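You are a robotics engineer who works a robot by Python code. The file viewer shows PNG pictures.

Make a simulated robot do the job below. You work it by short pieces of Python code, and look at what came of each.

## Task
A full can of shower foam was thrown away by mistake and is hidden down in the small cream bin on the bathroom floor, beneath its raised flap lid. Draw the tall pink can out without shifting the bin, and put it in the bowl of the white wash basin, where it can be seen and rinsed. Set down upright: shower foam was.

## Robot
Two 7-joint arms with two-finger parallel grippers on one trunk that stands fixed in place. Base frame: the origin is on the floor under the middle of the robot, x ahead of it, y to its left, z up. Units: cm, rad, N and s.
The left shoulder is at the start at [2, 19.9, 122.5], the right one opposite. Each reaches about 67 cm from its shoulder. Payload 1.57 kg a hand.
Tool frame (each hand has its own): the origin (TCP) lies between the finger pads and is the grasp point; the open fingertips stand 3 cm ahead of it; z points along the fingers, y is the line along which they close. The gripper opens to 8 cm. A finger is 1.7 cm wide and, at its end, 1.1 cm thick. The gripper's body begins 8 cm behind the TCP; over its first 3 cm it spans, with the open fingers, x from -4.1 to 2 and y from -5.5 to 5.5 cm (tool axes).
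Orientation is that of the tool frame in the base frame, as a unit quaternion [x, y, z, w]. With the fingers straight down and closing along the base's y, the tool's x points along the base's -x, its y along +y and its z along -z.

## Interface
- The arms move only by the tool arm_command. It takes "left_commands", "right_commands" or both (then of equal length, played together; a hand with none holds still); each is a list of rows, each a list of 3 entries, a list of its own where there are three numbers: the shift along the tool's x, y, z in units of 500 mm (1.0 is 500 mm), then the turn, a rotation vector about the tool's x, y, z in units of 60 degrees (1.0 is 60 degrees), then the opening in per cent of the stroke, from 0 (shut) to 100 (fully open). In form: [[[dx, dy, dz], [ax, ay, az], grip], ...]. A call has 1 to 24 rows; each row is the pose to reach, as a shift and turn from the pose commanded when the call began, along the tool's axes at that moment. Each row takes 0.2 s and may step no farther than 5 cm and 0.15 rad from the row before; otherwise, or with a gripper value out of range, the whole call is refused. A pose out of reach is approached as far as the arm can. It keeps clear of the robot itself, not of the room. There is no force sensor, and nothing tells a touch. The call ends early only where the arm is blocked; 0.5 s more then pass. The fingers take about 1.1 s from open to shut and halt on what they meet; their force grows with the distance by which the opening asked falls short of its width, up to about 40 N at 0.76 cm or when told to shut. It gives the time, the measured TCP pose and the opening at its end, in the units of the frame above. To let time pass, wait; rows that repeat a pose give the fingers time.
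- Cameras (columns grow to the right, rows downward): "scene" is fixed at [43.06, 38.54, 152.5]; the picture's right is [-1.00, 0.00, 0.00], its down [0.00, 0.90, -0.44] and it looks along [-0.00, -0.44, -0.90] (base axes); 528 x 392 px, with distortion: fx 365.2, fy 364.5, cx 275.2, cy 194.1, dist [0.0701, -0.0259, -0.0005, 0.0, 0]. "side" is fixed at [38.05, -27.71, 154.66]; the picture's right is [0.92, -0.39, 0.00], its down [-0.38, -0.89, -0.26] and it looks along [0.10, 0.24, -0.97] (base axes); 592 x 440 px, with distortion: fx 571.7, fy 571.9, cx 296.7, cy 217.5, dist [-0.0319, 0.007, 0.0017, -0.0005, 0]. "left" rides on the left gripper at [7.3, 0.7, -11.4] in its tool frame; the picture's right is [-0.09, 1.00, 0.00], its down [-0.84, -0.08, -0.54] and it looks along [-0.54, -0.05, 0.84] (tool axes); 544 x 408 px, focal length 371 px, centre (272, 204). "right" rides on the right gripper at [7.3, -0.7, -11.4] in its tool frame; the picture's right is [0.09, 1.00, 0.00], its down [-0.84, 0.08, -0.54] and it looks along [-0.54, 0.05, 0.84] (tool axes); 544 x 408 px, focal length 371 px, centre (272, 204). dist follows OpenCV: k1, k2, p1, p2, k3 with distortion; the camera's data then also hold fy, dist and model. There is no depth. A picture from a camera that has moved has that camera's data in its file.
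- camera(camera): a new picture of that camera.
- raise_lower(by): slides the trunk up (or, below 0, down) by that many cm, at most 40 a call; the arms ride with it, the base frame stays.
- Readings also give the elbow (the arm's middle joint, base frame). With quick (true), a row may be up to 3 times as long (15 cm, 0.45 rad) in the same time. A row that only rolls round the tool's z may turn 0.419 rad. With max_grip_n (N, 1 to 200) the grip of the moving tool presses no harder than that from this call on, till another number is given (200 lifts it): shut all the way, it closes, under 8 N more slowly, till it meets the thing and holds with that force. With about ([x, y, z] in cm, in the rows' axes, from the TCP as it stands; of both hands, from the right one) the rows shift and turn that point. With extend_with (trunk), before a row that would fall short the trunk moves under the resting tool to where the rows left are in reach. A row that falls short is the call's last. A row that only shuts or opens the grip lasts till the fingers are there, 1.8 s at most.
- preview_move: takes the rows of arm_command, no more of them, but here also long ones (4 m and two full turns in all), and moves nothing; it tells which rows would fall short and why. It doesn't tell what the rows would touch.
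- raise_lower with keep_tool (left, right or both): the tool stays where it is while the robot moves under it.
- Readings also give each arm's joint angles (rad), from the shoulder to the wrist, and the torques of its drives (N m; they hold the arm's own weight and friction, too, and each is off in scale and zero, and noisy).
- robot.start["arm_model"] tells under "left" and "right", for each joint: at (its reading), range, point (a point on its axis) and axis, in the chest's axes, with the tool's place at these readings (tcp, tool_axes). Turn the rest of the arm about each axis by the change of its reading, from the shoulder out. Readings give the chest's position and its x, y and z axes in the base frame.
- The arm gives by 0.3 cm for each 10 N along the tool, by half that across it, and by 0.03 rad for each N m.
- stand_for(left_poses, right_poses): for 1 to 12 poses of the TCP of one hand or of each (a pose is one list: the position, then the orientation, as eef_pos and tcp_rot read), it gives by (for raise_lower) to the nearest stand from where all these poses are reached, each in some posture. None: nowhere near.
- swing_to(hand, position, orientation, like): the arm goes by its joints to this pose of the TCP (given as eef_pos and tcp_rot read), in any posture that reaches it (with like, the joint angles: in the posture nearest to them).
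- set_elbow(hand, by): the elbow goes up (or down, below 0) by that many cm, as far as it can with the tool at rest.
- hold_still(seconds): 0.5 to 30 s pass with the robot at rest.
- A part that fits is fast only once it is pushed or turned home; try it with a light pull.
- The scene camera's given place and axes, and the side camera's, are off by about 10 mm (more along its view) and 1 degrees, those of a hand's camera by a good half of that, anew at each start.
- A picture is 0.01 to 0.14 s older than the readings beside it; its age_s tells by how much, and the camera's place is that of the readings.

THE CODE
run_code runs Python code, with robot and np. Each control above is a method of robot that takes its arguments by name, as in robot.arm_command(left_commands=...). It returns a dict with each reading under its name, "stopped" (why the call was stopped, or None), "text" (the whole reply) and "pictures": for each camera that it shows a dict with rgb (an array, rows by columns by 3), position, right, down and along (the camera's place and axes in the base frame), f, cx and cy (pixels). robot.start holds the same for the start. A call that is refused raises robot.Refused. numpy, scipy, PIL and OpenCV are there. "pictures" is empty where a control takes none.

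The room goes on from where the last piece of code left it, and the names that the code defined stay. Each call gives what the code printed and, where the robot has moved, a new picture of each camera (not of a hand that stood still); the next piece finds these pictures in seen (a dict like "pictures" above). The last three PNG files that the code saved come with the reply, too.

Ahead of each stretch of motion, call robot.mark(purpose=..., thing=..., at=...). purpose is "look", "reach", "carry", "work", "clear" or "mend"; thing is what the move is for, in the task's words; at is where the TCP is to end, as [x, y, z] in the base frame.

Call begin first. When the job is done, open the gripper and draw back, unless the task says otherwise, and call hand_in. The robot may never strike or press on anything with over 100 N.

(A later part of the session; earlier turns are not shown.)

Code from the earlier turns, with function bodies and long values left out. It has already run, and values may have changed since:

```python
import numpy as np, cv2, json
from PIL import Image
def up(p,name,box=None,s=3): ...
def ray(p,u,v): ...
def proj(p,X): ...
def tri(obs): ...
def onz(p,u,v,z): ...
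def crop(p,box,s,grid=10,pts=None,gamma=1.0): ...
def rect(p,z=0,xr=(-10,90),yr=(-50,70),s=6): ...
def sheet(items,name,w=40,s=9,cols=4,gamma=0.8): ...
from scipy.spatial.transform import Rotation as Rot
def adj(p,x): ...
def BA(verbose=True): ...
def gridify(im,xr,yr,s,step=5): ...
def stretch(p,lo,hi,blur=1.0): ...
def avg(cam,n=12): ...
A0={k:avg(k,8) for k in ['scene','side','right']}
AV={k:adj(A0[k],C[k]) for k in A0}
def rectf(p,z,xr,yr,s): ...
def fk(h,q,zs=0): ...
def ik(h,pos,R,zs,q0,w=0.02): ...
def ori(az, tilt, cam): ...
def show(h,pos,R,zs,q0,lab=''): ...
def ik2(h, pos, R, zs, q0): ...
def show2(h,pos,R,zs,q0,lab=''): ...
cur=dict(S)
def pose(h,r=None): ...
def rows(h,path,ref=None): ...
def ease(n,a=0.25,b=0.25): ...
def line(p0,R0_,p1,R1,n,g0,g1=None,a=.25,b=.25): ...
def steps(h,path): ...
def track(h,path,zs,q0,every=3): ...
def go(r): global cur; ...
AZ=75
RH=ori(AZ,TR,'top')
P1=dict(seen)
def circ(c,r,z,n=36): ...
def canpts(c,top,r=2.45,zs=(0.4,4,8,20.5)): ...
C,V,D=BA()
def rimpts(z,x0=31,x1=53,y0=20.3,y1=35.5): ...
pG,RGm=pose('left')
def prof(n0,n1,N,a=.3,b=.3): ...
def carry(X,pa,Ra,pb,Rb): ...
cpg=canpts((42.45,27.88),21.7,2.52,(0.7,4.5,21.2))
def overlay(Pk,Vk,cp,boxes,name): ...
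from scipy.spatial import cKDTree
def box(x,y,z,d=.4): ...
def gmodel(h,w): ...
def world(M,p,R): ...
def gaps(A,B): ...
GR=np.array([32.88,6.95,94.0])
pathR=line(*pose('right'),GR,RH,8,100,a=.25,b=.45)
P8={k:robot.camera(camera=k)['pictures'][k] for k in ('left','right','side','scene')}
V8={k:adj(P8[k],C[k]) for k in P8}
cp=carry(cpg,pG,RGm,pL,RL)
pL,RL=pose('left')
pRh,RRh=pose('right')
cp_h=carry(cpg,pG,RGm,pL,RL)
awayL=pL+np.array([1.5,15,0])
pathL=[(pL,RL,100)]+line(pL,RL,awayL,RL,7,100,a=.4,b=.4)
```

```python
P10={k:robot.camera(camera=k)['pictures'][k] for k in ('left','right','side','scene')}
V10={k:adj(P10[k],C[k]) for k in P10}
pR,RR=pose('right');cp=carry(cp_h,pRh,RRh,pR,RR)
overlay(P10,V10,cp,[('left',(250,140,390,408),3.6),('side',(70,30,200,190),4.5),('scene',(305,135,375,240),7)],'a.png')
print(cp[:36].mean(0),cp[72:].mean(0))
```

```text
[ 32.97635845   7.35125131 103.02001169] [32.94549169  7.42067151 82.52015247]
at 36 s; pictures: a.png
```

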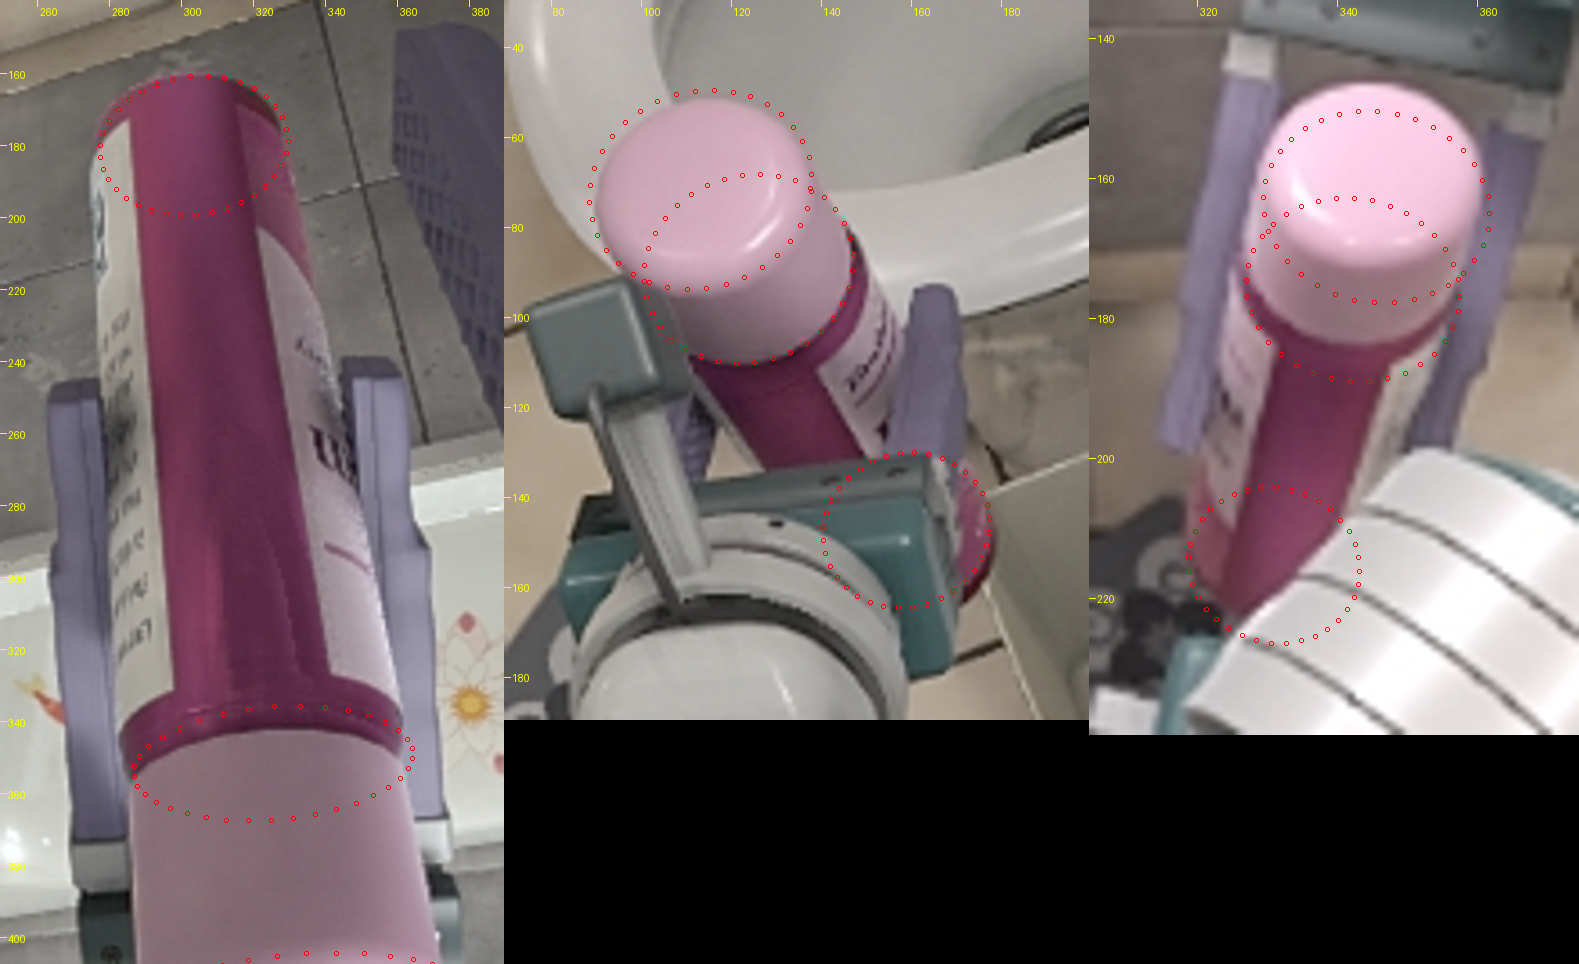

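```python
print('shadow',tri([(V['sc'],215,136),(V['sd'],420,252),(V['R0'],178,236)]),'spout',tri([(V['sc'],183,46),(V['sd'],493,201)]))
# rim extents from the side camera
g=AV['side']=adj(A0['side'],C['side'])
rimpx=[(365,58),(330,63),(300,77),(268,105),(248,145),(246,190),(256,250),(280,310),(320,370),(370,410),(425,427),(480,414),(530,380),(552,330),(550,280),(530,215),(490,145),(450,97),(410,68)]
RP=np.array([onz(g,u,v,86.6) for u,v in rimpx]);print(RP[:,:2].round(1).tolist())
def basinz(x,y):
    r2=((x-56.7)/16)**2+((y+16.1)/23.6)**2
    rr=(np.abs((x-56.7)/16)**2.4+np.abs((y+16.1)/23.6)**2.4)**(1/2.4)
    return np.where(rr<1,86.6-13.2*np.sqrt(np.clip(1-rr**2,0,1)),86.6)
X,Y=np.meshgrid(np.arange(36,84,.4),np.arange(-45,13.5,.4));m=X>38.5+13*((Y+16)/29.4)**2
BP=np.stack([X[m],Y[m],basinz(X[m],Y[m])],1);BT=cKDTree(BP)
SP=np.array([(62.3,-19.9,102),(62.6,-19.8,104),(63,-19.7,106),(64,-19.5,108),(65.5,-19,110)])
canT=(np.vstack([circ((pR[0]+.03,pR[1]),2.55,z,24) for z in np.arange(82.4,103.8,1.0)])-pR)@RR
def check(path):
    for i,(p,R,g) in enumerate(path):
        W=np.vstack(list(world(gmodel('right',5),p,R).values()));Cn=canT@R.T+p
        print(i,p.round(1),'can-basin %.1f hand-basin %.1f spout %.1f'%(BT.query(Cn)[0].min(),BT.query(W[::3])[0].min(),cKDTree(np.vstack([W,Cn])).query(SP)[0].min()-1.2))
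def bez(Pc,t):
    Pc=np.array(Pc,float)
    while len(Pc)>1: Pc=Pc[:-1]*(1-t)+Pc[1:]*t
    return Pc[0]
def arc(Pc,ss):
    T=np.linspace(0,1,400);Q=np.array([bez(Pc,t) for t in T]);L=np.r_[0,np.cumsum(np.linalg.norm(np.diff(Q,axis=0),axis=1))];L/=L[-1]
    return np.array([bez(Pc,np.interp(s,L,T)) for s in ss])
PRE=np.array([56.5,-15.4,87.6]);AZP=25
N=20;ss=ease(N,.2,.35)
Q=arc([pR,(33,3,108),(43,-7,106),(56.5,-15.4,106),PRE],ss)
sy=prof(0,16,N,.3,.3)
pathR=[(Q[i],Rot.from_euler('z',np.radians(AZP-AZ)*sy[i]).as_matrix()@RH,0) for i in range(N)]
check(pathR);print(steps('right',pathR),robot.preview_move(right_commands=rows('right',pathR))['text'])
q=track('right',pathR+[(PRE-[0,0,3.5],pathR[-1][1],0)],116.6,cur['right_joint angles'])
```

```text
shadow (array([ 61.07, -18.76,  74.21]), [0.41, 0.41, 0.02]) spout (array([ 62.21, -19.94, 101.99]), [0.15, 0.15])
[[63.1, 6.7], [58.4, 7.9], [53.9, 7.5], [48.4, 5.4], [43.9, 1.2], [41.4, -4.3], [39.6, -11.9], [39.5, -19.8], [41.1, -28.0], [44.5, -34.3], [49.5, -38.4], [55.9, -39.7], [63.0, -38.7], [68.2, -34.7], [71.0, -29.4], [72.7, -21.3], [72.6, -11.0], [71.0, -2.9], [68.0, 3.0]]
0 [32.9  6.9 94.4] can-basin 9.1 hand-basin 9.9 spout 29.9
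1 [33.   6.5 95.5] can-basin 8.9 hand-basin 10.5 spout 29.7
2 [33.2  5.7 97.5] can-basin 8.3 hand-basin 11.4 spout 29.4
3 [33.9  4.3 99.9] can-basin 7.2 hand-basin 12.7 spout 28.8
4 [ 35.4   2.3 102.1] can-basin 6.3 hand-basin 14.0 spout 27.4
5 [3.730e+01 1.000e-01 1.036e+02] can-basin 5.9 hand-basin 15.0 spout 25.6
6 [ 39.6  -2.2 104.5] can-basin 6.3 hand-basin 15.9 spout 23.4
7 [ 42.   -4.5 104.7] can-basin 6.6 hand-basin 16.2 spout 20.4
8 [ 44.5  -6.6 104.5] can-basin 6.4 hand-basin 15.9 spout 16.9
9 [ 47.1  -8.7 103.8] can-basin 6.6 hand-basin 15.6 spout 13.5
10 [ 49.5 -10.5 102.6] can-basin 7.6 hand-basin 15.5 spout 10.2
11 [ 51.8 -12.2 100.9] can-basin 8.9 hand-basin 15.5 spout 7.5
12 [ 53.7 -13.6  98.6] can-basin 10.5 hand-basin 13.7 spout 6.1
13 [ 55.1 -14.5  95.9] can-basin 9.9 hand-basin 11.6 spout 5.2
14 [ 55.9 -15.   93.5] can-basin 8.0 hand-basin 9.8 spout 4.3
15 [ 56.3 -15.2  91.4] can-basin 6.1 hand-basin 8.3 spout 4.0
16 [ 56.4 -15.4  89.7] can-basin 4.5 hand-basin 7.1 spout 4.4
17 [ 56.5 -15.4  88.6] can-basin 3.4 hand-basin 6.2 spout 5.0
18 [ 56.5 -15.4  87.8] can-basin 2.7 hand-basin 5.6 spout 5.5
19 [ 56.5 -15.4  87.6] can-basin 2.4 hand-basin 5.4 spout 5.7
[3.33  0.078] every row is in reach
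0 e0.00 m0.55 [ 0.93  0.53 -1.23  1.96 -2.07  0.8  -0.02] el [ 20. -30. 104.] wr [ 28.  -9. 107.]
3 e0.00 m0.40 [ 1.01  0.61 -1.13  2.12 -2.09  0.95  0.2 ] el [ 20. -32. 106.] wr [ 27. -11. 112.]
6 e0.00 m0.44 [ 1.11  0.74 -1.    2.07 -2.    1.02  0.27] el [ 20. -34. 109.] wr [ 30. -16. 117.]
9 e0.00 m0.68 [ 1.12  0.77 -0.98  1.83 -2.02  0.97  0.23] el [ 19. -35. 110.] wr [ 34. -20. 116.]
12 e0.00 m0.72 [ 1.06  0.68 -1.    1.49 -2.15  0.82  0.2 ] el [ 20. -33. 108.] wr [ 39. -22. 111.]
15 e0.00 m0.68 [ 0.97  0.57 -1.04  1.19 -2.18  0.6   0.11] el [ 20. -31. 106.] wr [ 41. -22. 104.]
18 e0.00 m0.75 [ 0.94  0.51 -1.06  1.04 -2.11  0.49 -0.01] el [ 20. -30. 105.] wr [ 41. -23. 100.]
20 e0.00 m0.82 [ 0.9   0.42 -1.07  0.85 -1.95  0.38 -0.24] el [ 21. -28. 103.] wr [ 41. -23.  96.]
at 36 s; pictures: scene, side
```

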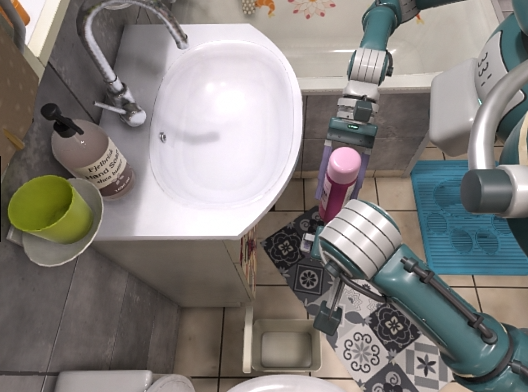

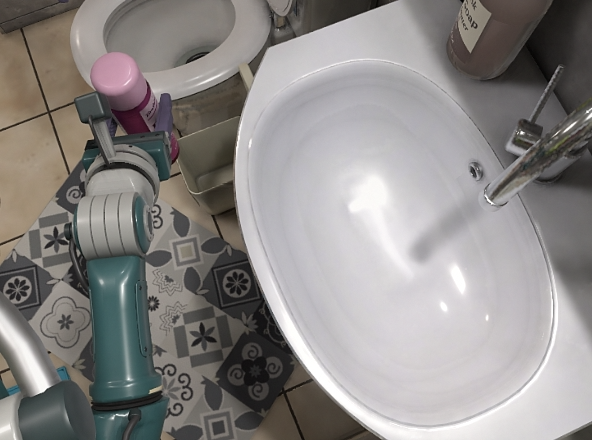

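```python
robot.mark(purpose='carry',thing='tall pink can of shower foam into the bowl of the wash basin',at=[56.5,-15.4,85.2])
r=go(robot.arm_command(right_commands=rows('right',pathR)))
cmdR=(PRE.copy(),pathR[-1][1])
```

```text
t: 40.0
left_eef_pos: [34.43, 22.23, 100.53]
left_tcp_rot: [0.79, 0.604, -0.084, 0.066]
left_grip_width: 8.01
left_joint angles: [1.312, 0.927, -1.014, 1.682, 1.649, -1.836, -1.084]
left_joint torques: [6.66, -0.04, 4.88, 1.76, 0.05, 0.28, -0.14]
left_elbow: [17.91, 37.61, 113.81]
right_eef_pos: [56.54, -15.44, 87.72]
right_tcp_rot: [0.868, 0.195, 0.445, -0.1]
right_grip_width: 5.05
right_joint angles: [0.93, 0.51, -1.049, 1.038, -2.093, 0.487, -0.044]
right_joint torques: [8.2, 1.17, 2.14, 5.03, -0.08, -0.9, 0.1]
right_elbow: [20.33, -29.3, 104.53]
right joints allow a turn about the tool's z of: [3.84, -4.538]
trunk travel left (down, up): [-54.0, 70.0]
chest position: [-0.04, -0.01, 116.49]
chest axes: [[1.0, 0.0, -0.0001], [0.0, 1.0, 0.0], [0.0001, 0.0, 1.0]]
at 40 s; pictures: scene, right, side
```

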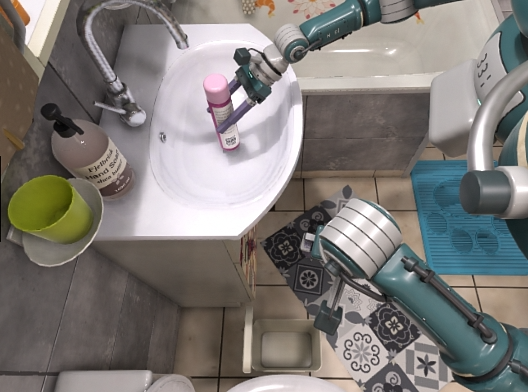

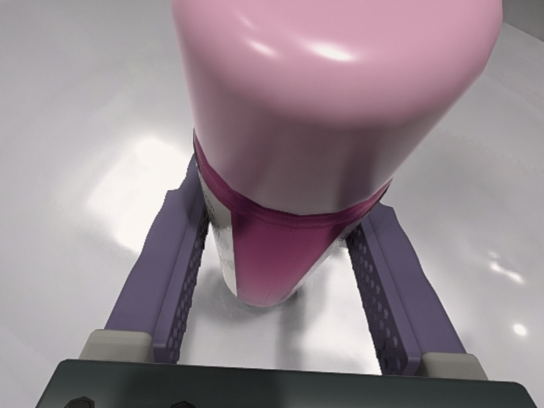

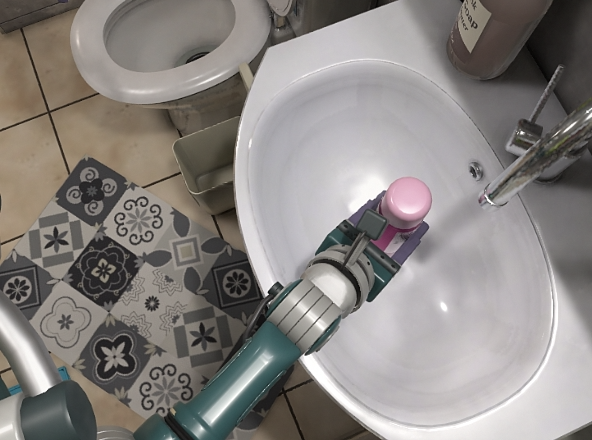

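```python
P11={k:avg(k,5) for k in ('right','side','scene')}
V11={k:adj(P11[k],C[k]) for k in P11}
p,R=pose('right')
cb=np.vstack([circ((pR[0]+.03,pR[1]),2.55,z,24) for z in (82.45,103.0)])
cp=carry(cb,pR,RR,p,R)
a=crop(P11['scene'],(195,65,265,175),8,pts=proj(V11['scene'],cp),gamma=1.5);b=crop(P11['right'],(170,230,380,370),4,pts=proj(V11['right'],cp[:24]),gamma=1.3,grid=20)
I=Image.new('RGB',(a.width+b.width,a.height));I.paste(a,(0,0));I.paste(b,(a.width,0));I.save('a.png')
crop(stretch(P11['scene'],150,255,.5),(200,120,265,175),14).save('b.png')
def torq(n=8):
    T=[robot.camera(camera='right') for _ in range(n)]
    return T
T=torq(1);print(T[0].keys(),T[0]['text'])
```

```text
dict_keys(['stopped', 'text', 'taken', 'pictures']) taken
at 40 s; pictures: a.png, b.png
```

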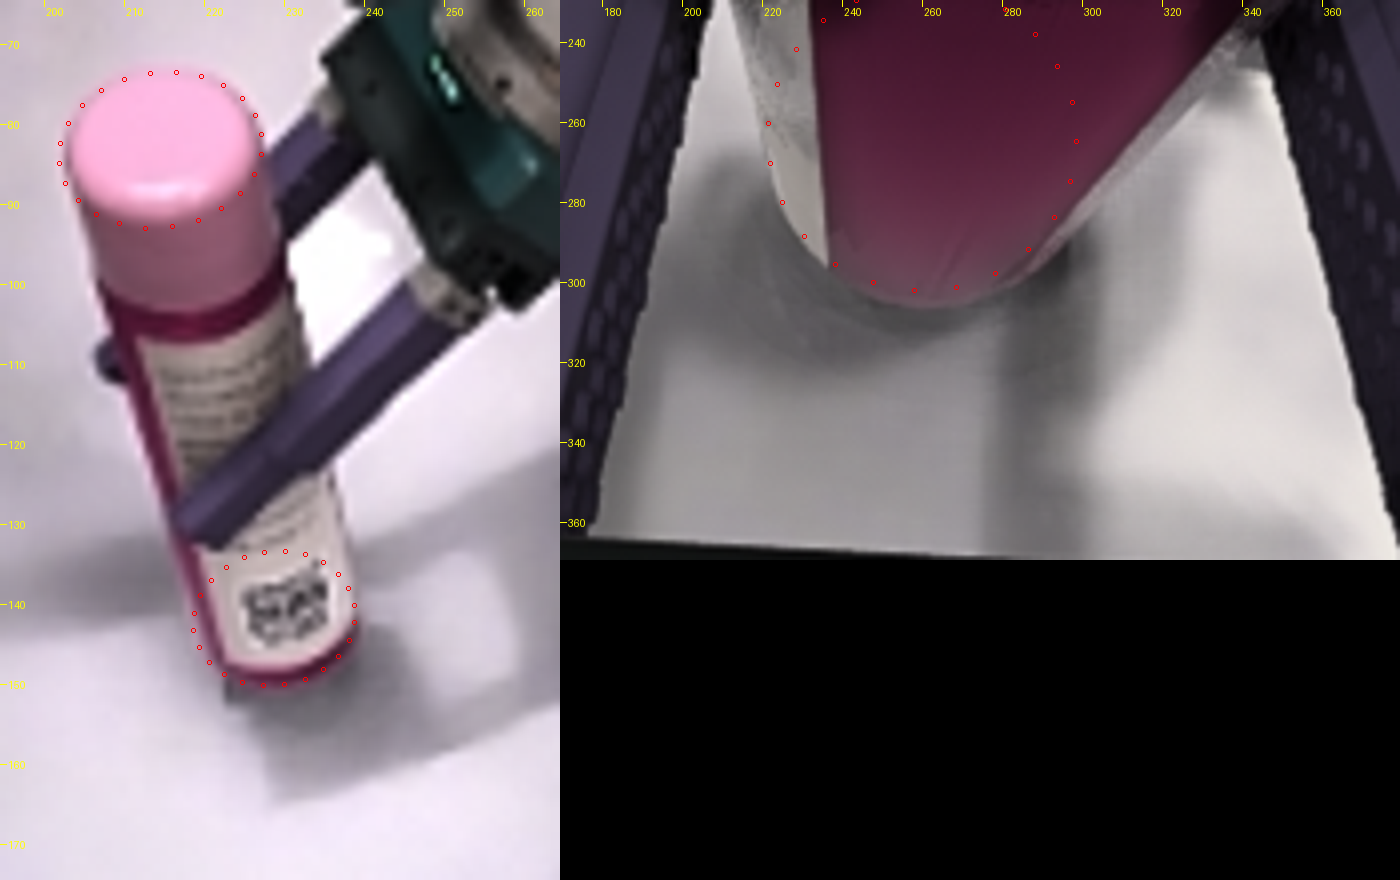

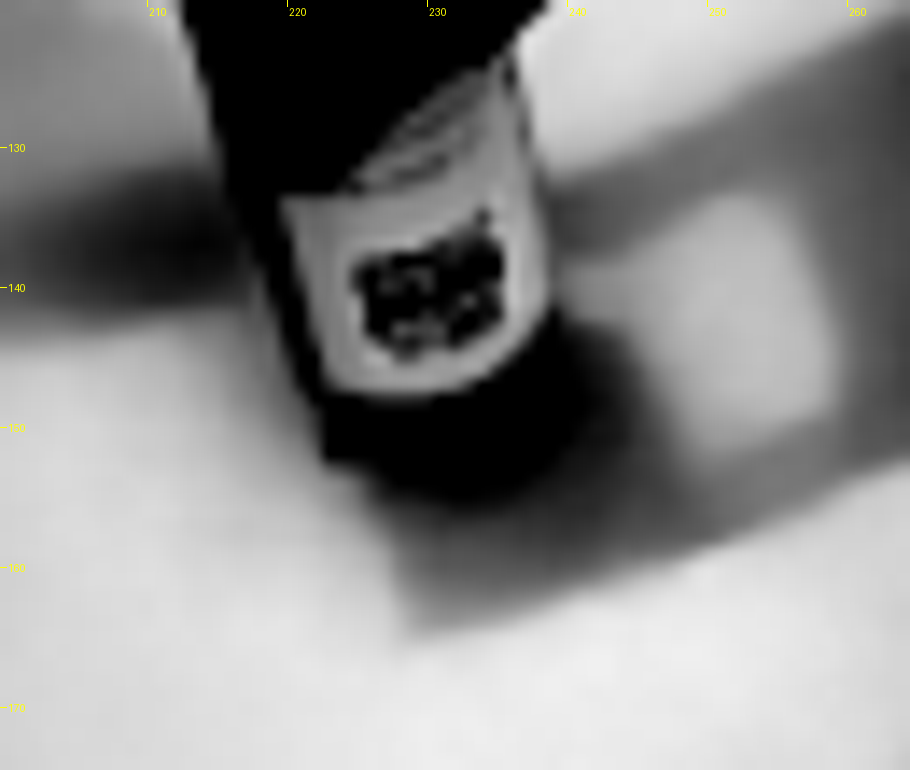

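```python
xr,yr=(46,64),(-24,-7);s=22
rowsI=[]
for k,lo,hi in (('scene',120,250),('right',90,235)):
    row=[]
    for z in (72.6,73.4,74.2,75.0):
        zf=lambda X,Y,z=z: z+(X-56.6)**2/39+(Y+15.5)**2/85
        g=rectf(V11[k],zf,xr,yr,s)
        row.append(gridify(np.repeat((np.clip((g-lo)/(hi-lo),0,1)*255).astype(np.uint8)[...,None],3,2),xr,yr,s,2))
    rowsI.append(np.hstack(row))
Image.fromarray(np.vstack(rowsI)).save('a.png')
```

```text
at 40 s; pictures: a.png
```

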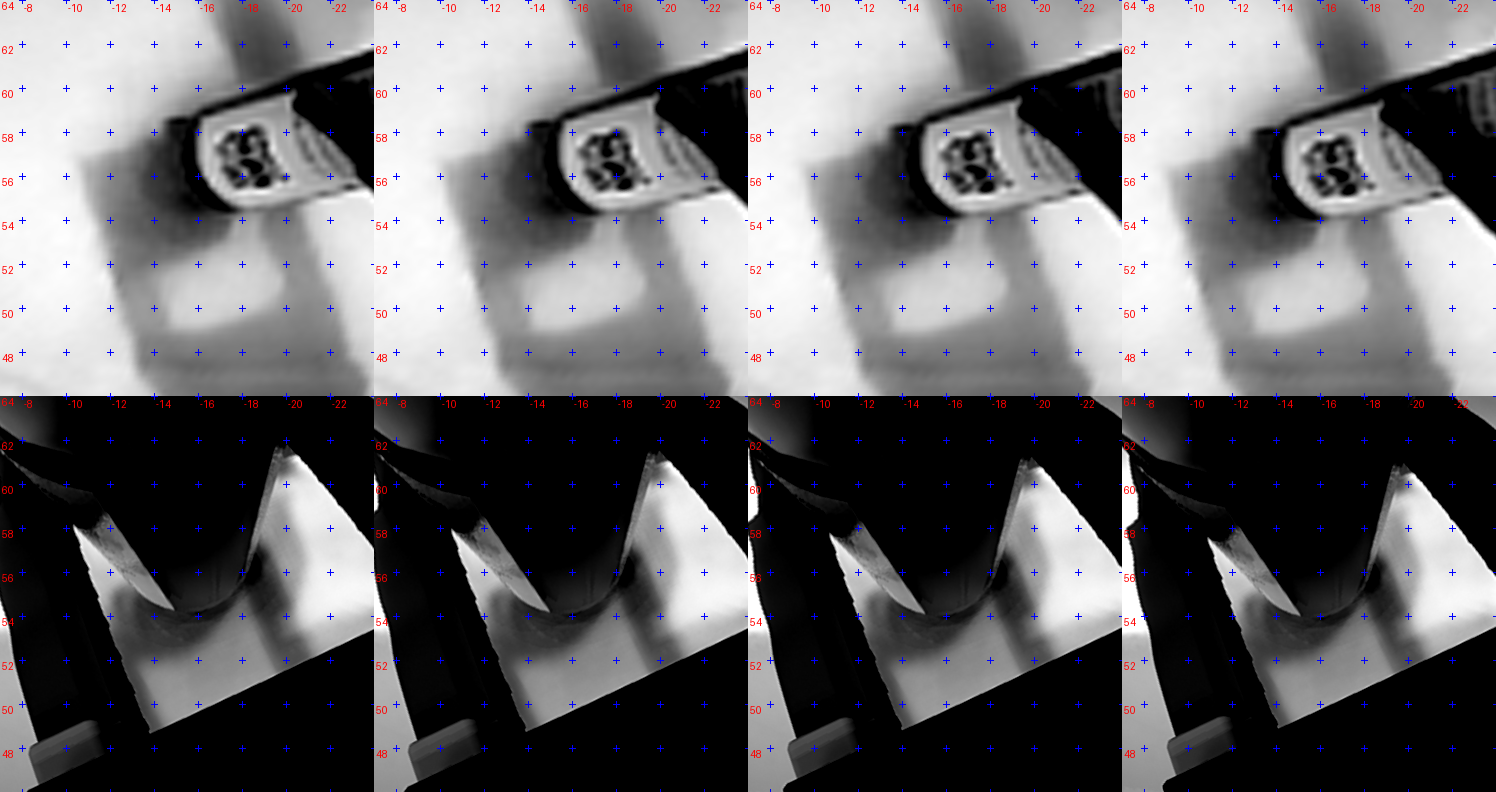

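```python
def lower(dz,n):
    global cmdR
    p,R=cmdR;q=p-[0,0,dz]
    r=robot.arm_command(right_commands=rows('right',line(p,R,q,R,n,0,a=.2,b=.6),ref=cmdR))
    cmdR=(q,R);cur.update(r)
    print('cmd z %.2f'%q[2],r['right_eef_pos'],r['right_tcp_rot'],r['right_joint torques'],r['right_grip_width'],r['stopped'])
    return r
r=lower(2.45,5)
```

```text
cmd z 85.15 [56.6, -15.52, 85.59] [0.868, 0.194, 0.445, -0.1] [5.84, 0.77, 0.44, 2.04, -0.16, -0.24, 0.09] 5.05 None
at 41 s; pictures: scene, right, side
```

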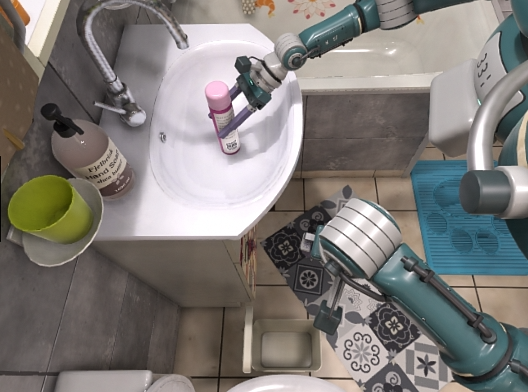

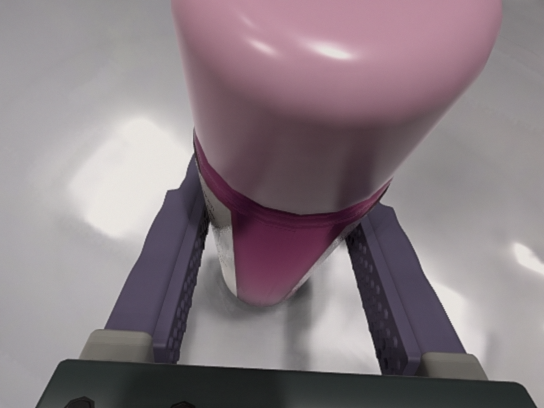

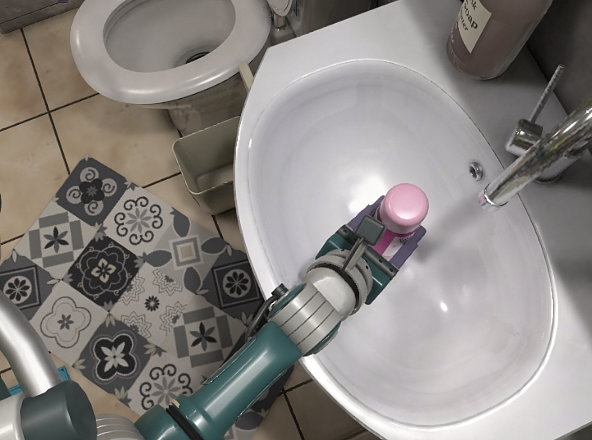

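```python
q=np.array(cur['right_joint angles']);J=np.array([(fk('right',q+np.eye(7)[i]*1e-4)[0]-fk('right',q)[0])/1e-4/100 for i in range(7)])
dt=np.array(cur['right_joint torques'])-np.array([8.2,1.17,2.14,5.03,-.08,-.9,.1])
print(J.round(2));print(dt, np.linalg.lstsq(-J,dt,rcond=None)[0])
P12={k:avg(k,5) for k in ('right','side','scene')}
V12={k:adj(P12[k],C[k]) for k in P12}
p,R=pose('right');cp=carry(cb,pR,RR,p,R)
a=crop(P12['scene'],(195,65,265,175),8,pts=proj(V12['scene'],cp),gamma=1.5);b=crop(P12['right'],(170,230,380,370),4,pts=proj(V12['right'],cp[:24]),gamma=1.3,grid=20)
I=Image.new('RGB',(a.width+b.width,a.height));I.paste(a,(0,0));I.paste(b,(a.width,0));I.save('a.png')
d=np.abs(P12['right']['rgb']-P11['right']['rgb']).mean(2);Image.fromarray(np.clip(d*6,0,255).astype(np.uint8)).resize((1088,816)).save('b.png')
```

```text
[[ 0.31  0.    0.55]
 [ 0.03 -0.62 -0.03]
 [ 0.16 -0.08  0.28]
 [-0.03  0.36  0.2 ]
 [-0.03  0.08  0.01]
 [-0.12 -0.02 -0.17]
 [ 0.   -0.   -0.  ]]
[-2.36 -0.4  -1.7  -2.99 -0.08  0.66 -0.01] [-17.92904702  -2.21536493  15.03352369]
at 41 s; pictures: a.png, b.png
```

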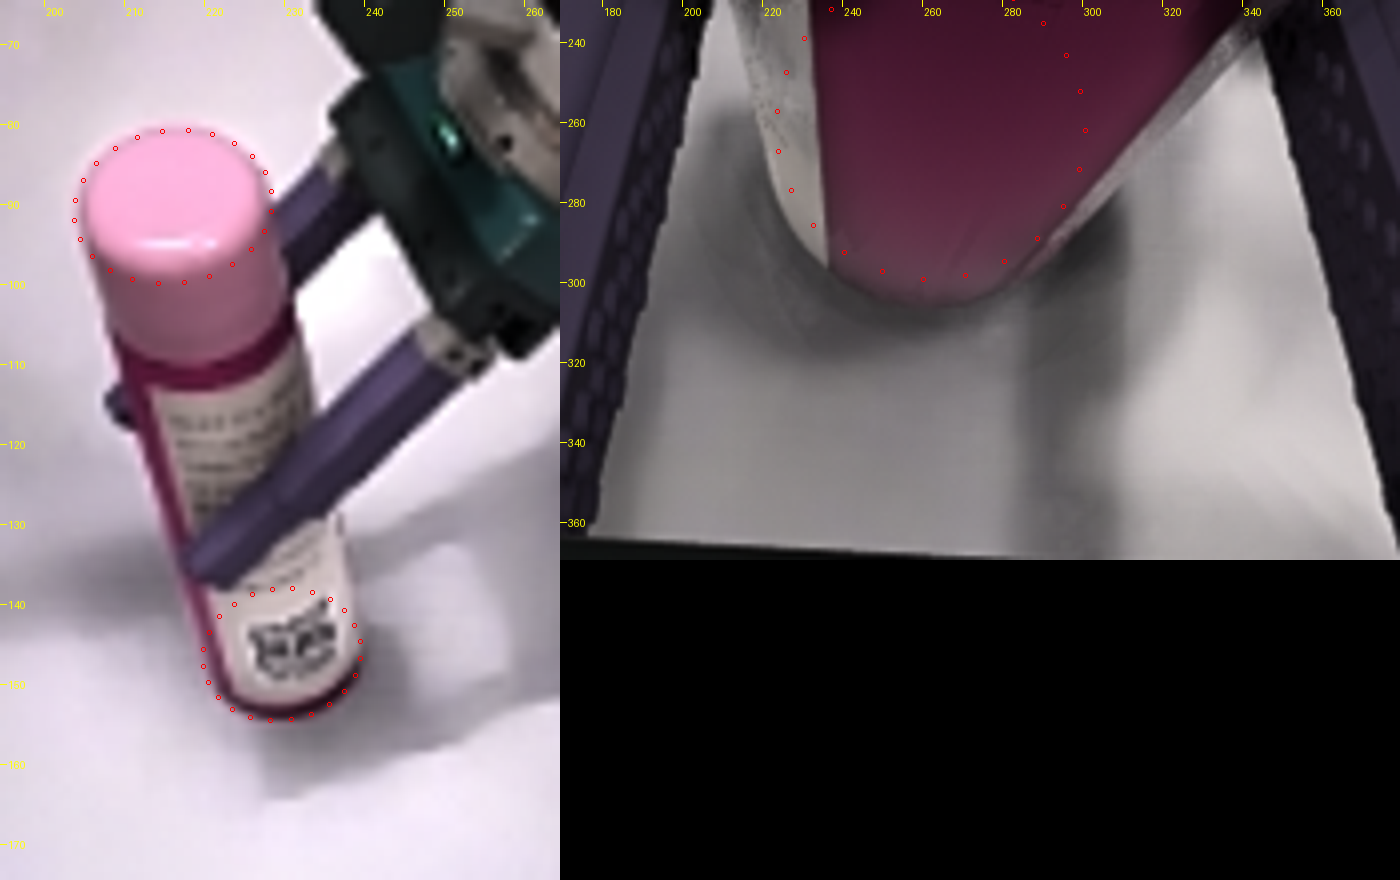

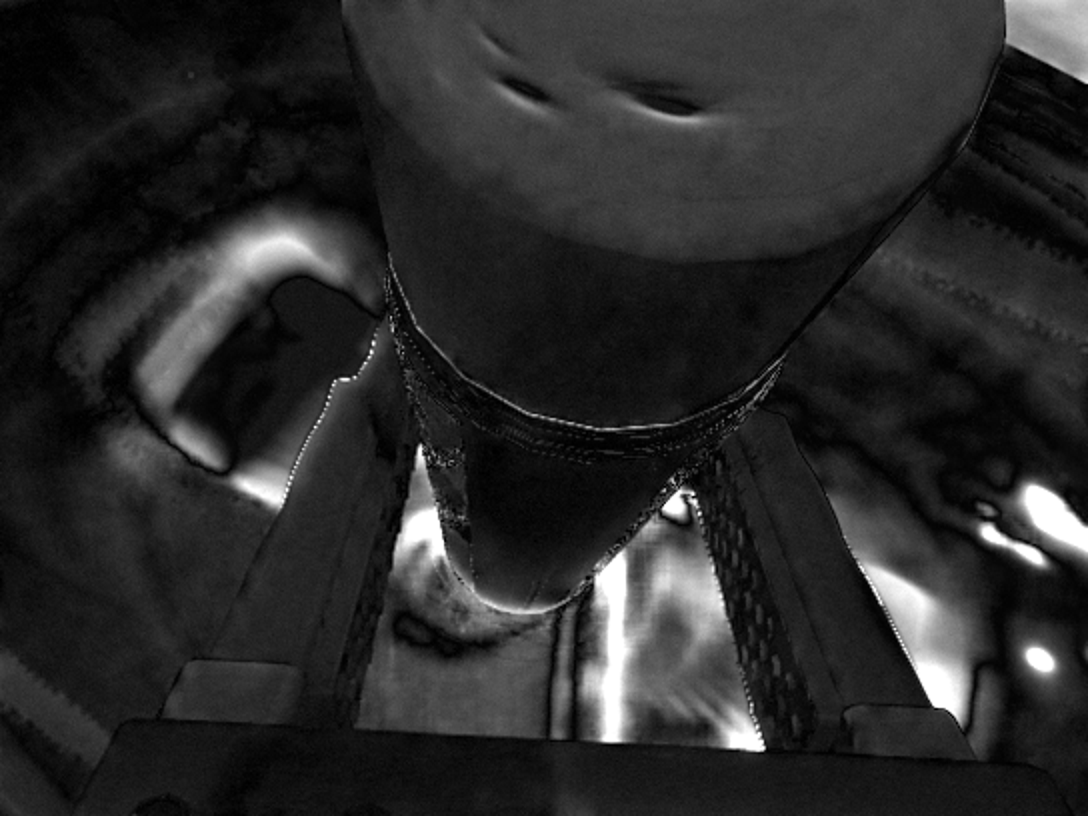

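```python
qa=[0.93,0.51,-1.049,1.038,-2.093,0.487,-0.044]
print(cur['right_joint angles'],cur['chest position'])
print(fk('right',qa,116.5)[0].round(2),fk('right',cur['right_joint angles'],116.5)[0].round(2))
def shift(A,B,box):
    a=A.mean(2).astype(np.float32);b=B.mean(2).astype(np.float32);s=8
    t=cv2.resize(a[box[1]:box[3],box[0]:box[2]],None,fx=s,fy=s,interpolation=cv2.INTER_CUBIC)
    w=cv2.resize(b[box[1]-12:box[3]+12,box[0]-12:box[2]+12],None,fx=s,fy=s,interpolation=cv2.INTER_CUBIC)
    m=cv2.matchTemplate(w,t,cv2.TM_CCOEFF_NORMED);_,mx,_,l=cv2.minMaxLoc(m);return np.array(l)/s-12,round(mx,2)
print('QR',shift(P11['scene']['rgb'],P12['scene']['rgb'],(223,134,238,147)),'cap',shift(P11['scene']['rgb'],P12['scene']['rgb'],(204,84,228,106)))
for X in ([56.3,-12.9,77.7],[56.3,-12.9,94.5]):
    print((proj(V12['scene'],np.array(X)-[0,0,1])-proj(V12['scene'],X)).round(2))
print(P11['right']['position'],P12['right']['position'])
```

```text
[0.915, 0.464, -1.059, 0.93, -2.002, 0.419, -0.164] [-0.02, -0.03, 116.5]
[ 56.5  -15.53  87.66] [ 56.63 -15.52  85.7 ]
QR (array([0.875, 4.75 ]), 0.85) cap (array([1.5  , 6.375]), 0.99)
[[0.56 2.25]]
[[0.82 3.28]]
[ 51.55 -17.11 100.18] [ 51.4  -17.19  97.94]
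at 41 s; pictures: none, as the robot has not moved
```

```python
p,R=cmdR;q=p+[0,0,0.3]
robot.mark(purpose='clear',thing='tall pink can of shower foam',at=[46.5,-20,97])
r=go(robot.arm_command(right_commands=rows('right',[(q,R,70),(q,R,100)],ref=cmdR)))
cmdR=(q,R)
P13={k:avg(k,3) for k in ('right','side','scene')}
print('QR',shift(P12['scene']['rgb'],P13['scene']['rgb'],(224,139,239,152)),'cap',shift(P12['scene']['rgb'],P13['scene']['rgb'],(205,90,228,111)),'side cap',shift(P12['side']['rgb'],P13['side']['rgb'],(390,180,432,212)))
```

```text
t: 42.2
left_eef_pos: [34.5, 22.36, 100.56]
left_tcp_rot: [0.79, 0.604, -0.084, 0.064]
left_grip_width: 8.01
left_joint angles: [1.312, 0.927, -1.014, 1.682, 1.649, -1.836, -1.084]
left_joint torques: [6.45, 0.02, 4.95, 1.46, 0.05, 0.32, -0.14]
left_elbow: [17.91, 37.61, 113.81]
right_eef_pos: [56.53, -15.54, 85.51]
right_tcp_rot: [0.868, 0.194, 0.445, -0.1]
right_grip_width: 8.0
right_joint angles: [0.911, 0.466, -1.059, 0.935, -2.007, 0.417, -0.159]
right_joint torques: [7.35, 1.17, 1.57, 4.59, 0.07, -0.79, 0.11]
right_elbow: [20.53, -28.56, 103.8]
right joints allow a turn about the tool's z of: [4.014, -4.538]
trunk travel left (down, up): [-54.0, 70.0]
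chest position: [-0.03, -0.01, 116.49]
chest axes: [[1.0, 0.0, 0.0], [0.0, 1.0, 0.0], [0.0, 0.0, 1.0]]
QR (array([0.125, 0.125]), 0.56) cap (array([-0.125, -0.375]), 0.93) side cap (array([-0.25,  0.  ]), 0.99)
at 42 s; pictures: scene, right, side
```

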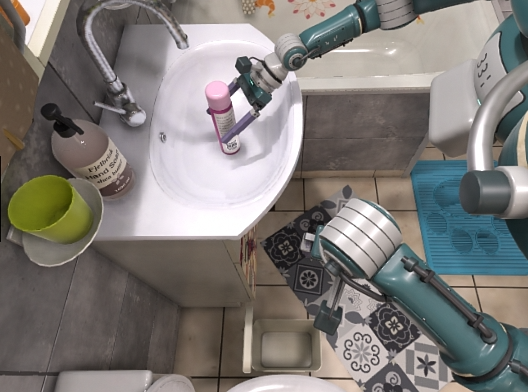

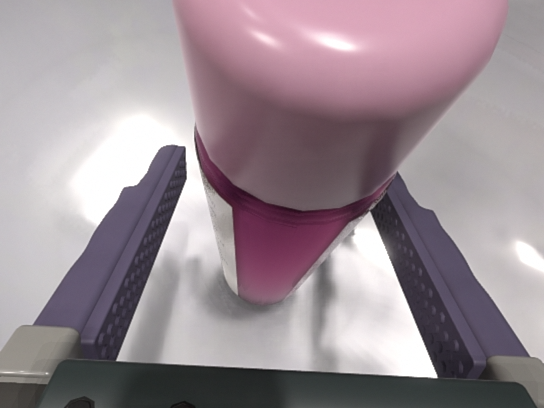

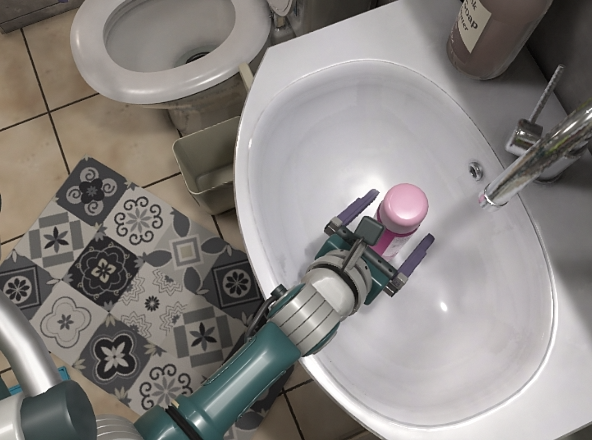

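```python
p,R=cmdR;end=p-17*R[:,2]+np.array([0,0,2.0])
pathR=line(p,R,end,R,8,100,a=.45,b=.35)
pv=robot.preview_move(right_commands=rows('right',pathR,ref=cmdR))['text'];print(end,pv)
track('right',pathR,116.5,cur['right_joint angles'],4)
if 'every row' in pv:
    robot.mark(purpose='clear',thing='tall pink can of shower foam',at=end.tolist())
    r=go(robot.arm_command(right_commands=rows('right',pathR,ref=cmdR)))
```

```text
[ 44.03528717 -21.21239105  97.44234929] every row is in reach
0 e0.00 m0.78 [ 0.9   0.49 -1.05  0.99 -2.08  0.44 -0.08] el [ 20. -29. 104.] wr [ 41. -23.  98.]
4 e0.00 m0.57 [ 0.74  0.94 -0.89  1.77 -2.3   0.7   0.34] el [ 14. -38. 106.] wr [ 33. -26. 106.]
7 e0.00 m0.48 [ 0.7   1.17 -0.82  2.03 -2.23  0.74  0.44] el [ 10. -41. 109.] wr [ 29. -28. 110.]
t: 44.2
left_eef_pos: [34.5, 22.36, 100.55]
left_tcp_rot: [0.79, 0.604, -0.085, 0.065]
left_grip_width: 8.01
left_joint angles: [1.311, 0.929, -1.014, 1.684, 1.648, -1.833, -1.086]
left_joint torques: [6.89, -0.05, 4.92, 1.56, 0.06, 0.27, -0.13]
left_elbow: [18.06, 37.36, 113.78]
right_eef_pos: [44.12, -21.28, 97.48]
right_tcp_rot: [0.87, 0.192, 0.444, -0.097]
right_grip_width: 8.0
right_joint angles: [0.738, 1.185, -0.866, 2.032, -2.225, 0.731, 0.454]
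right_joint torques: [4.76, 3.17, 3.04, 3.01, -0.19, -0.79, 0.08]
right_elbow: [10.75, -41.13, 109.7]
right joints allow a turn about the tool's z of: [3.84, -4.014]
trunk travel left (down, up): [-54.0, 70.0]
chest position: [-0.02, 0.05, 116.55]
chest axes: [[1.0, 0.0, 0.0], [0.0, 1.0, 0.0], [0.0, 0.0, 1.0]]
at 44 s; pictures: scene, right, side
```

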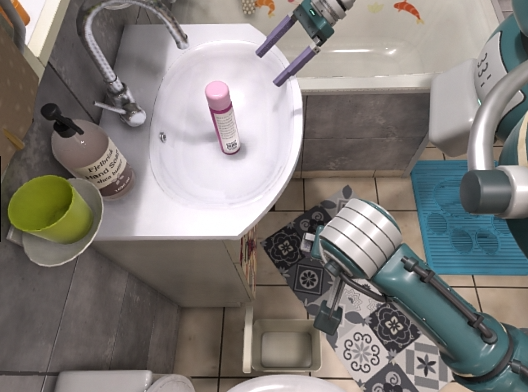

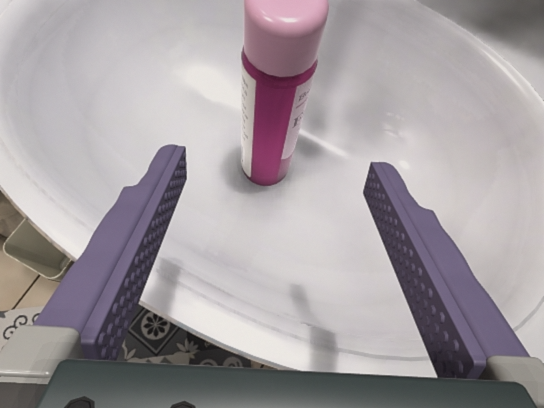

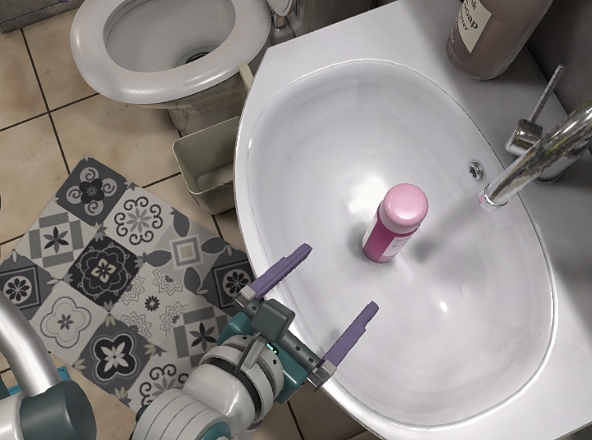

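```python
P14={k:avg(k,4) for k in ('right','side','scene')};V14={k:adj(P14[k],C[k]) for k in P14}
cp=np.vstack([circ((56.55,-15.5),2.55,z,24) for z in (74.0,94.6)])
overlay(P14,V14,cp,[('right',(215,0,345,200),4),('side',(345,170,445,280),6),('scene',(195,70,255,165),8)],'a.png')
print('cap since release',shift(P13['scene']['rgb'],P14['scene']['rgb'],(205,84,228,108)),shift(P13['side']['rgb'],P14['side']['rgb'],(390,180,432,212)))
print('bin scene',shift(A0['scene']['rgb'],P14['scene']['rgb'],(240,352,325,376)),'bin side',shift(P1['side']['rgb'].astype(np.float32),P14['side']['rgb'],(170,165,225,218)))
print('soap/cup',shift(A0['scene']['rgb'],P14['scene']['rgb'],(14,100,140,260)),'tap',shift(A0['scene']['rgb'],P14['scene']['rgb'],(90,14,190,125)))
```

```text
cap since release (array([0.125, 0.   ]), 0.99) (array([0., 0.]), 1.0)
bin scene (array([0., 0.]), 0.97) bin side (array([0., 0.]), 0.98)
soap/cup (array([0., 0.]), 1.0) tap (array([0., 0.]), 1.0)
at 44 s; pictures: a.png
```

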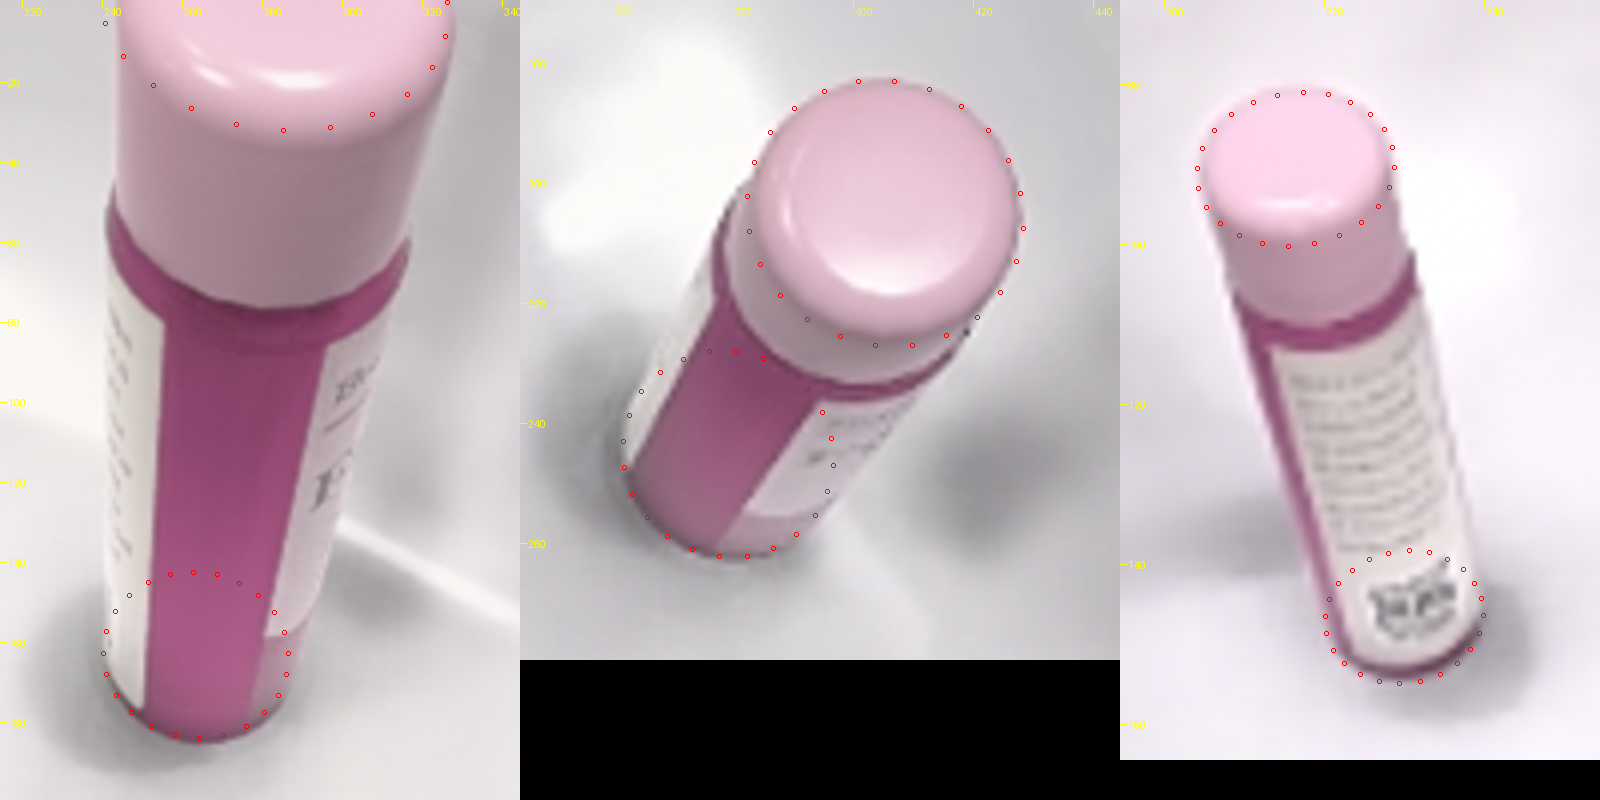

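Request:
hand_in()

```text
Handed in.
```

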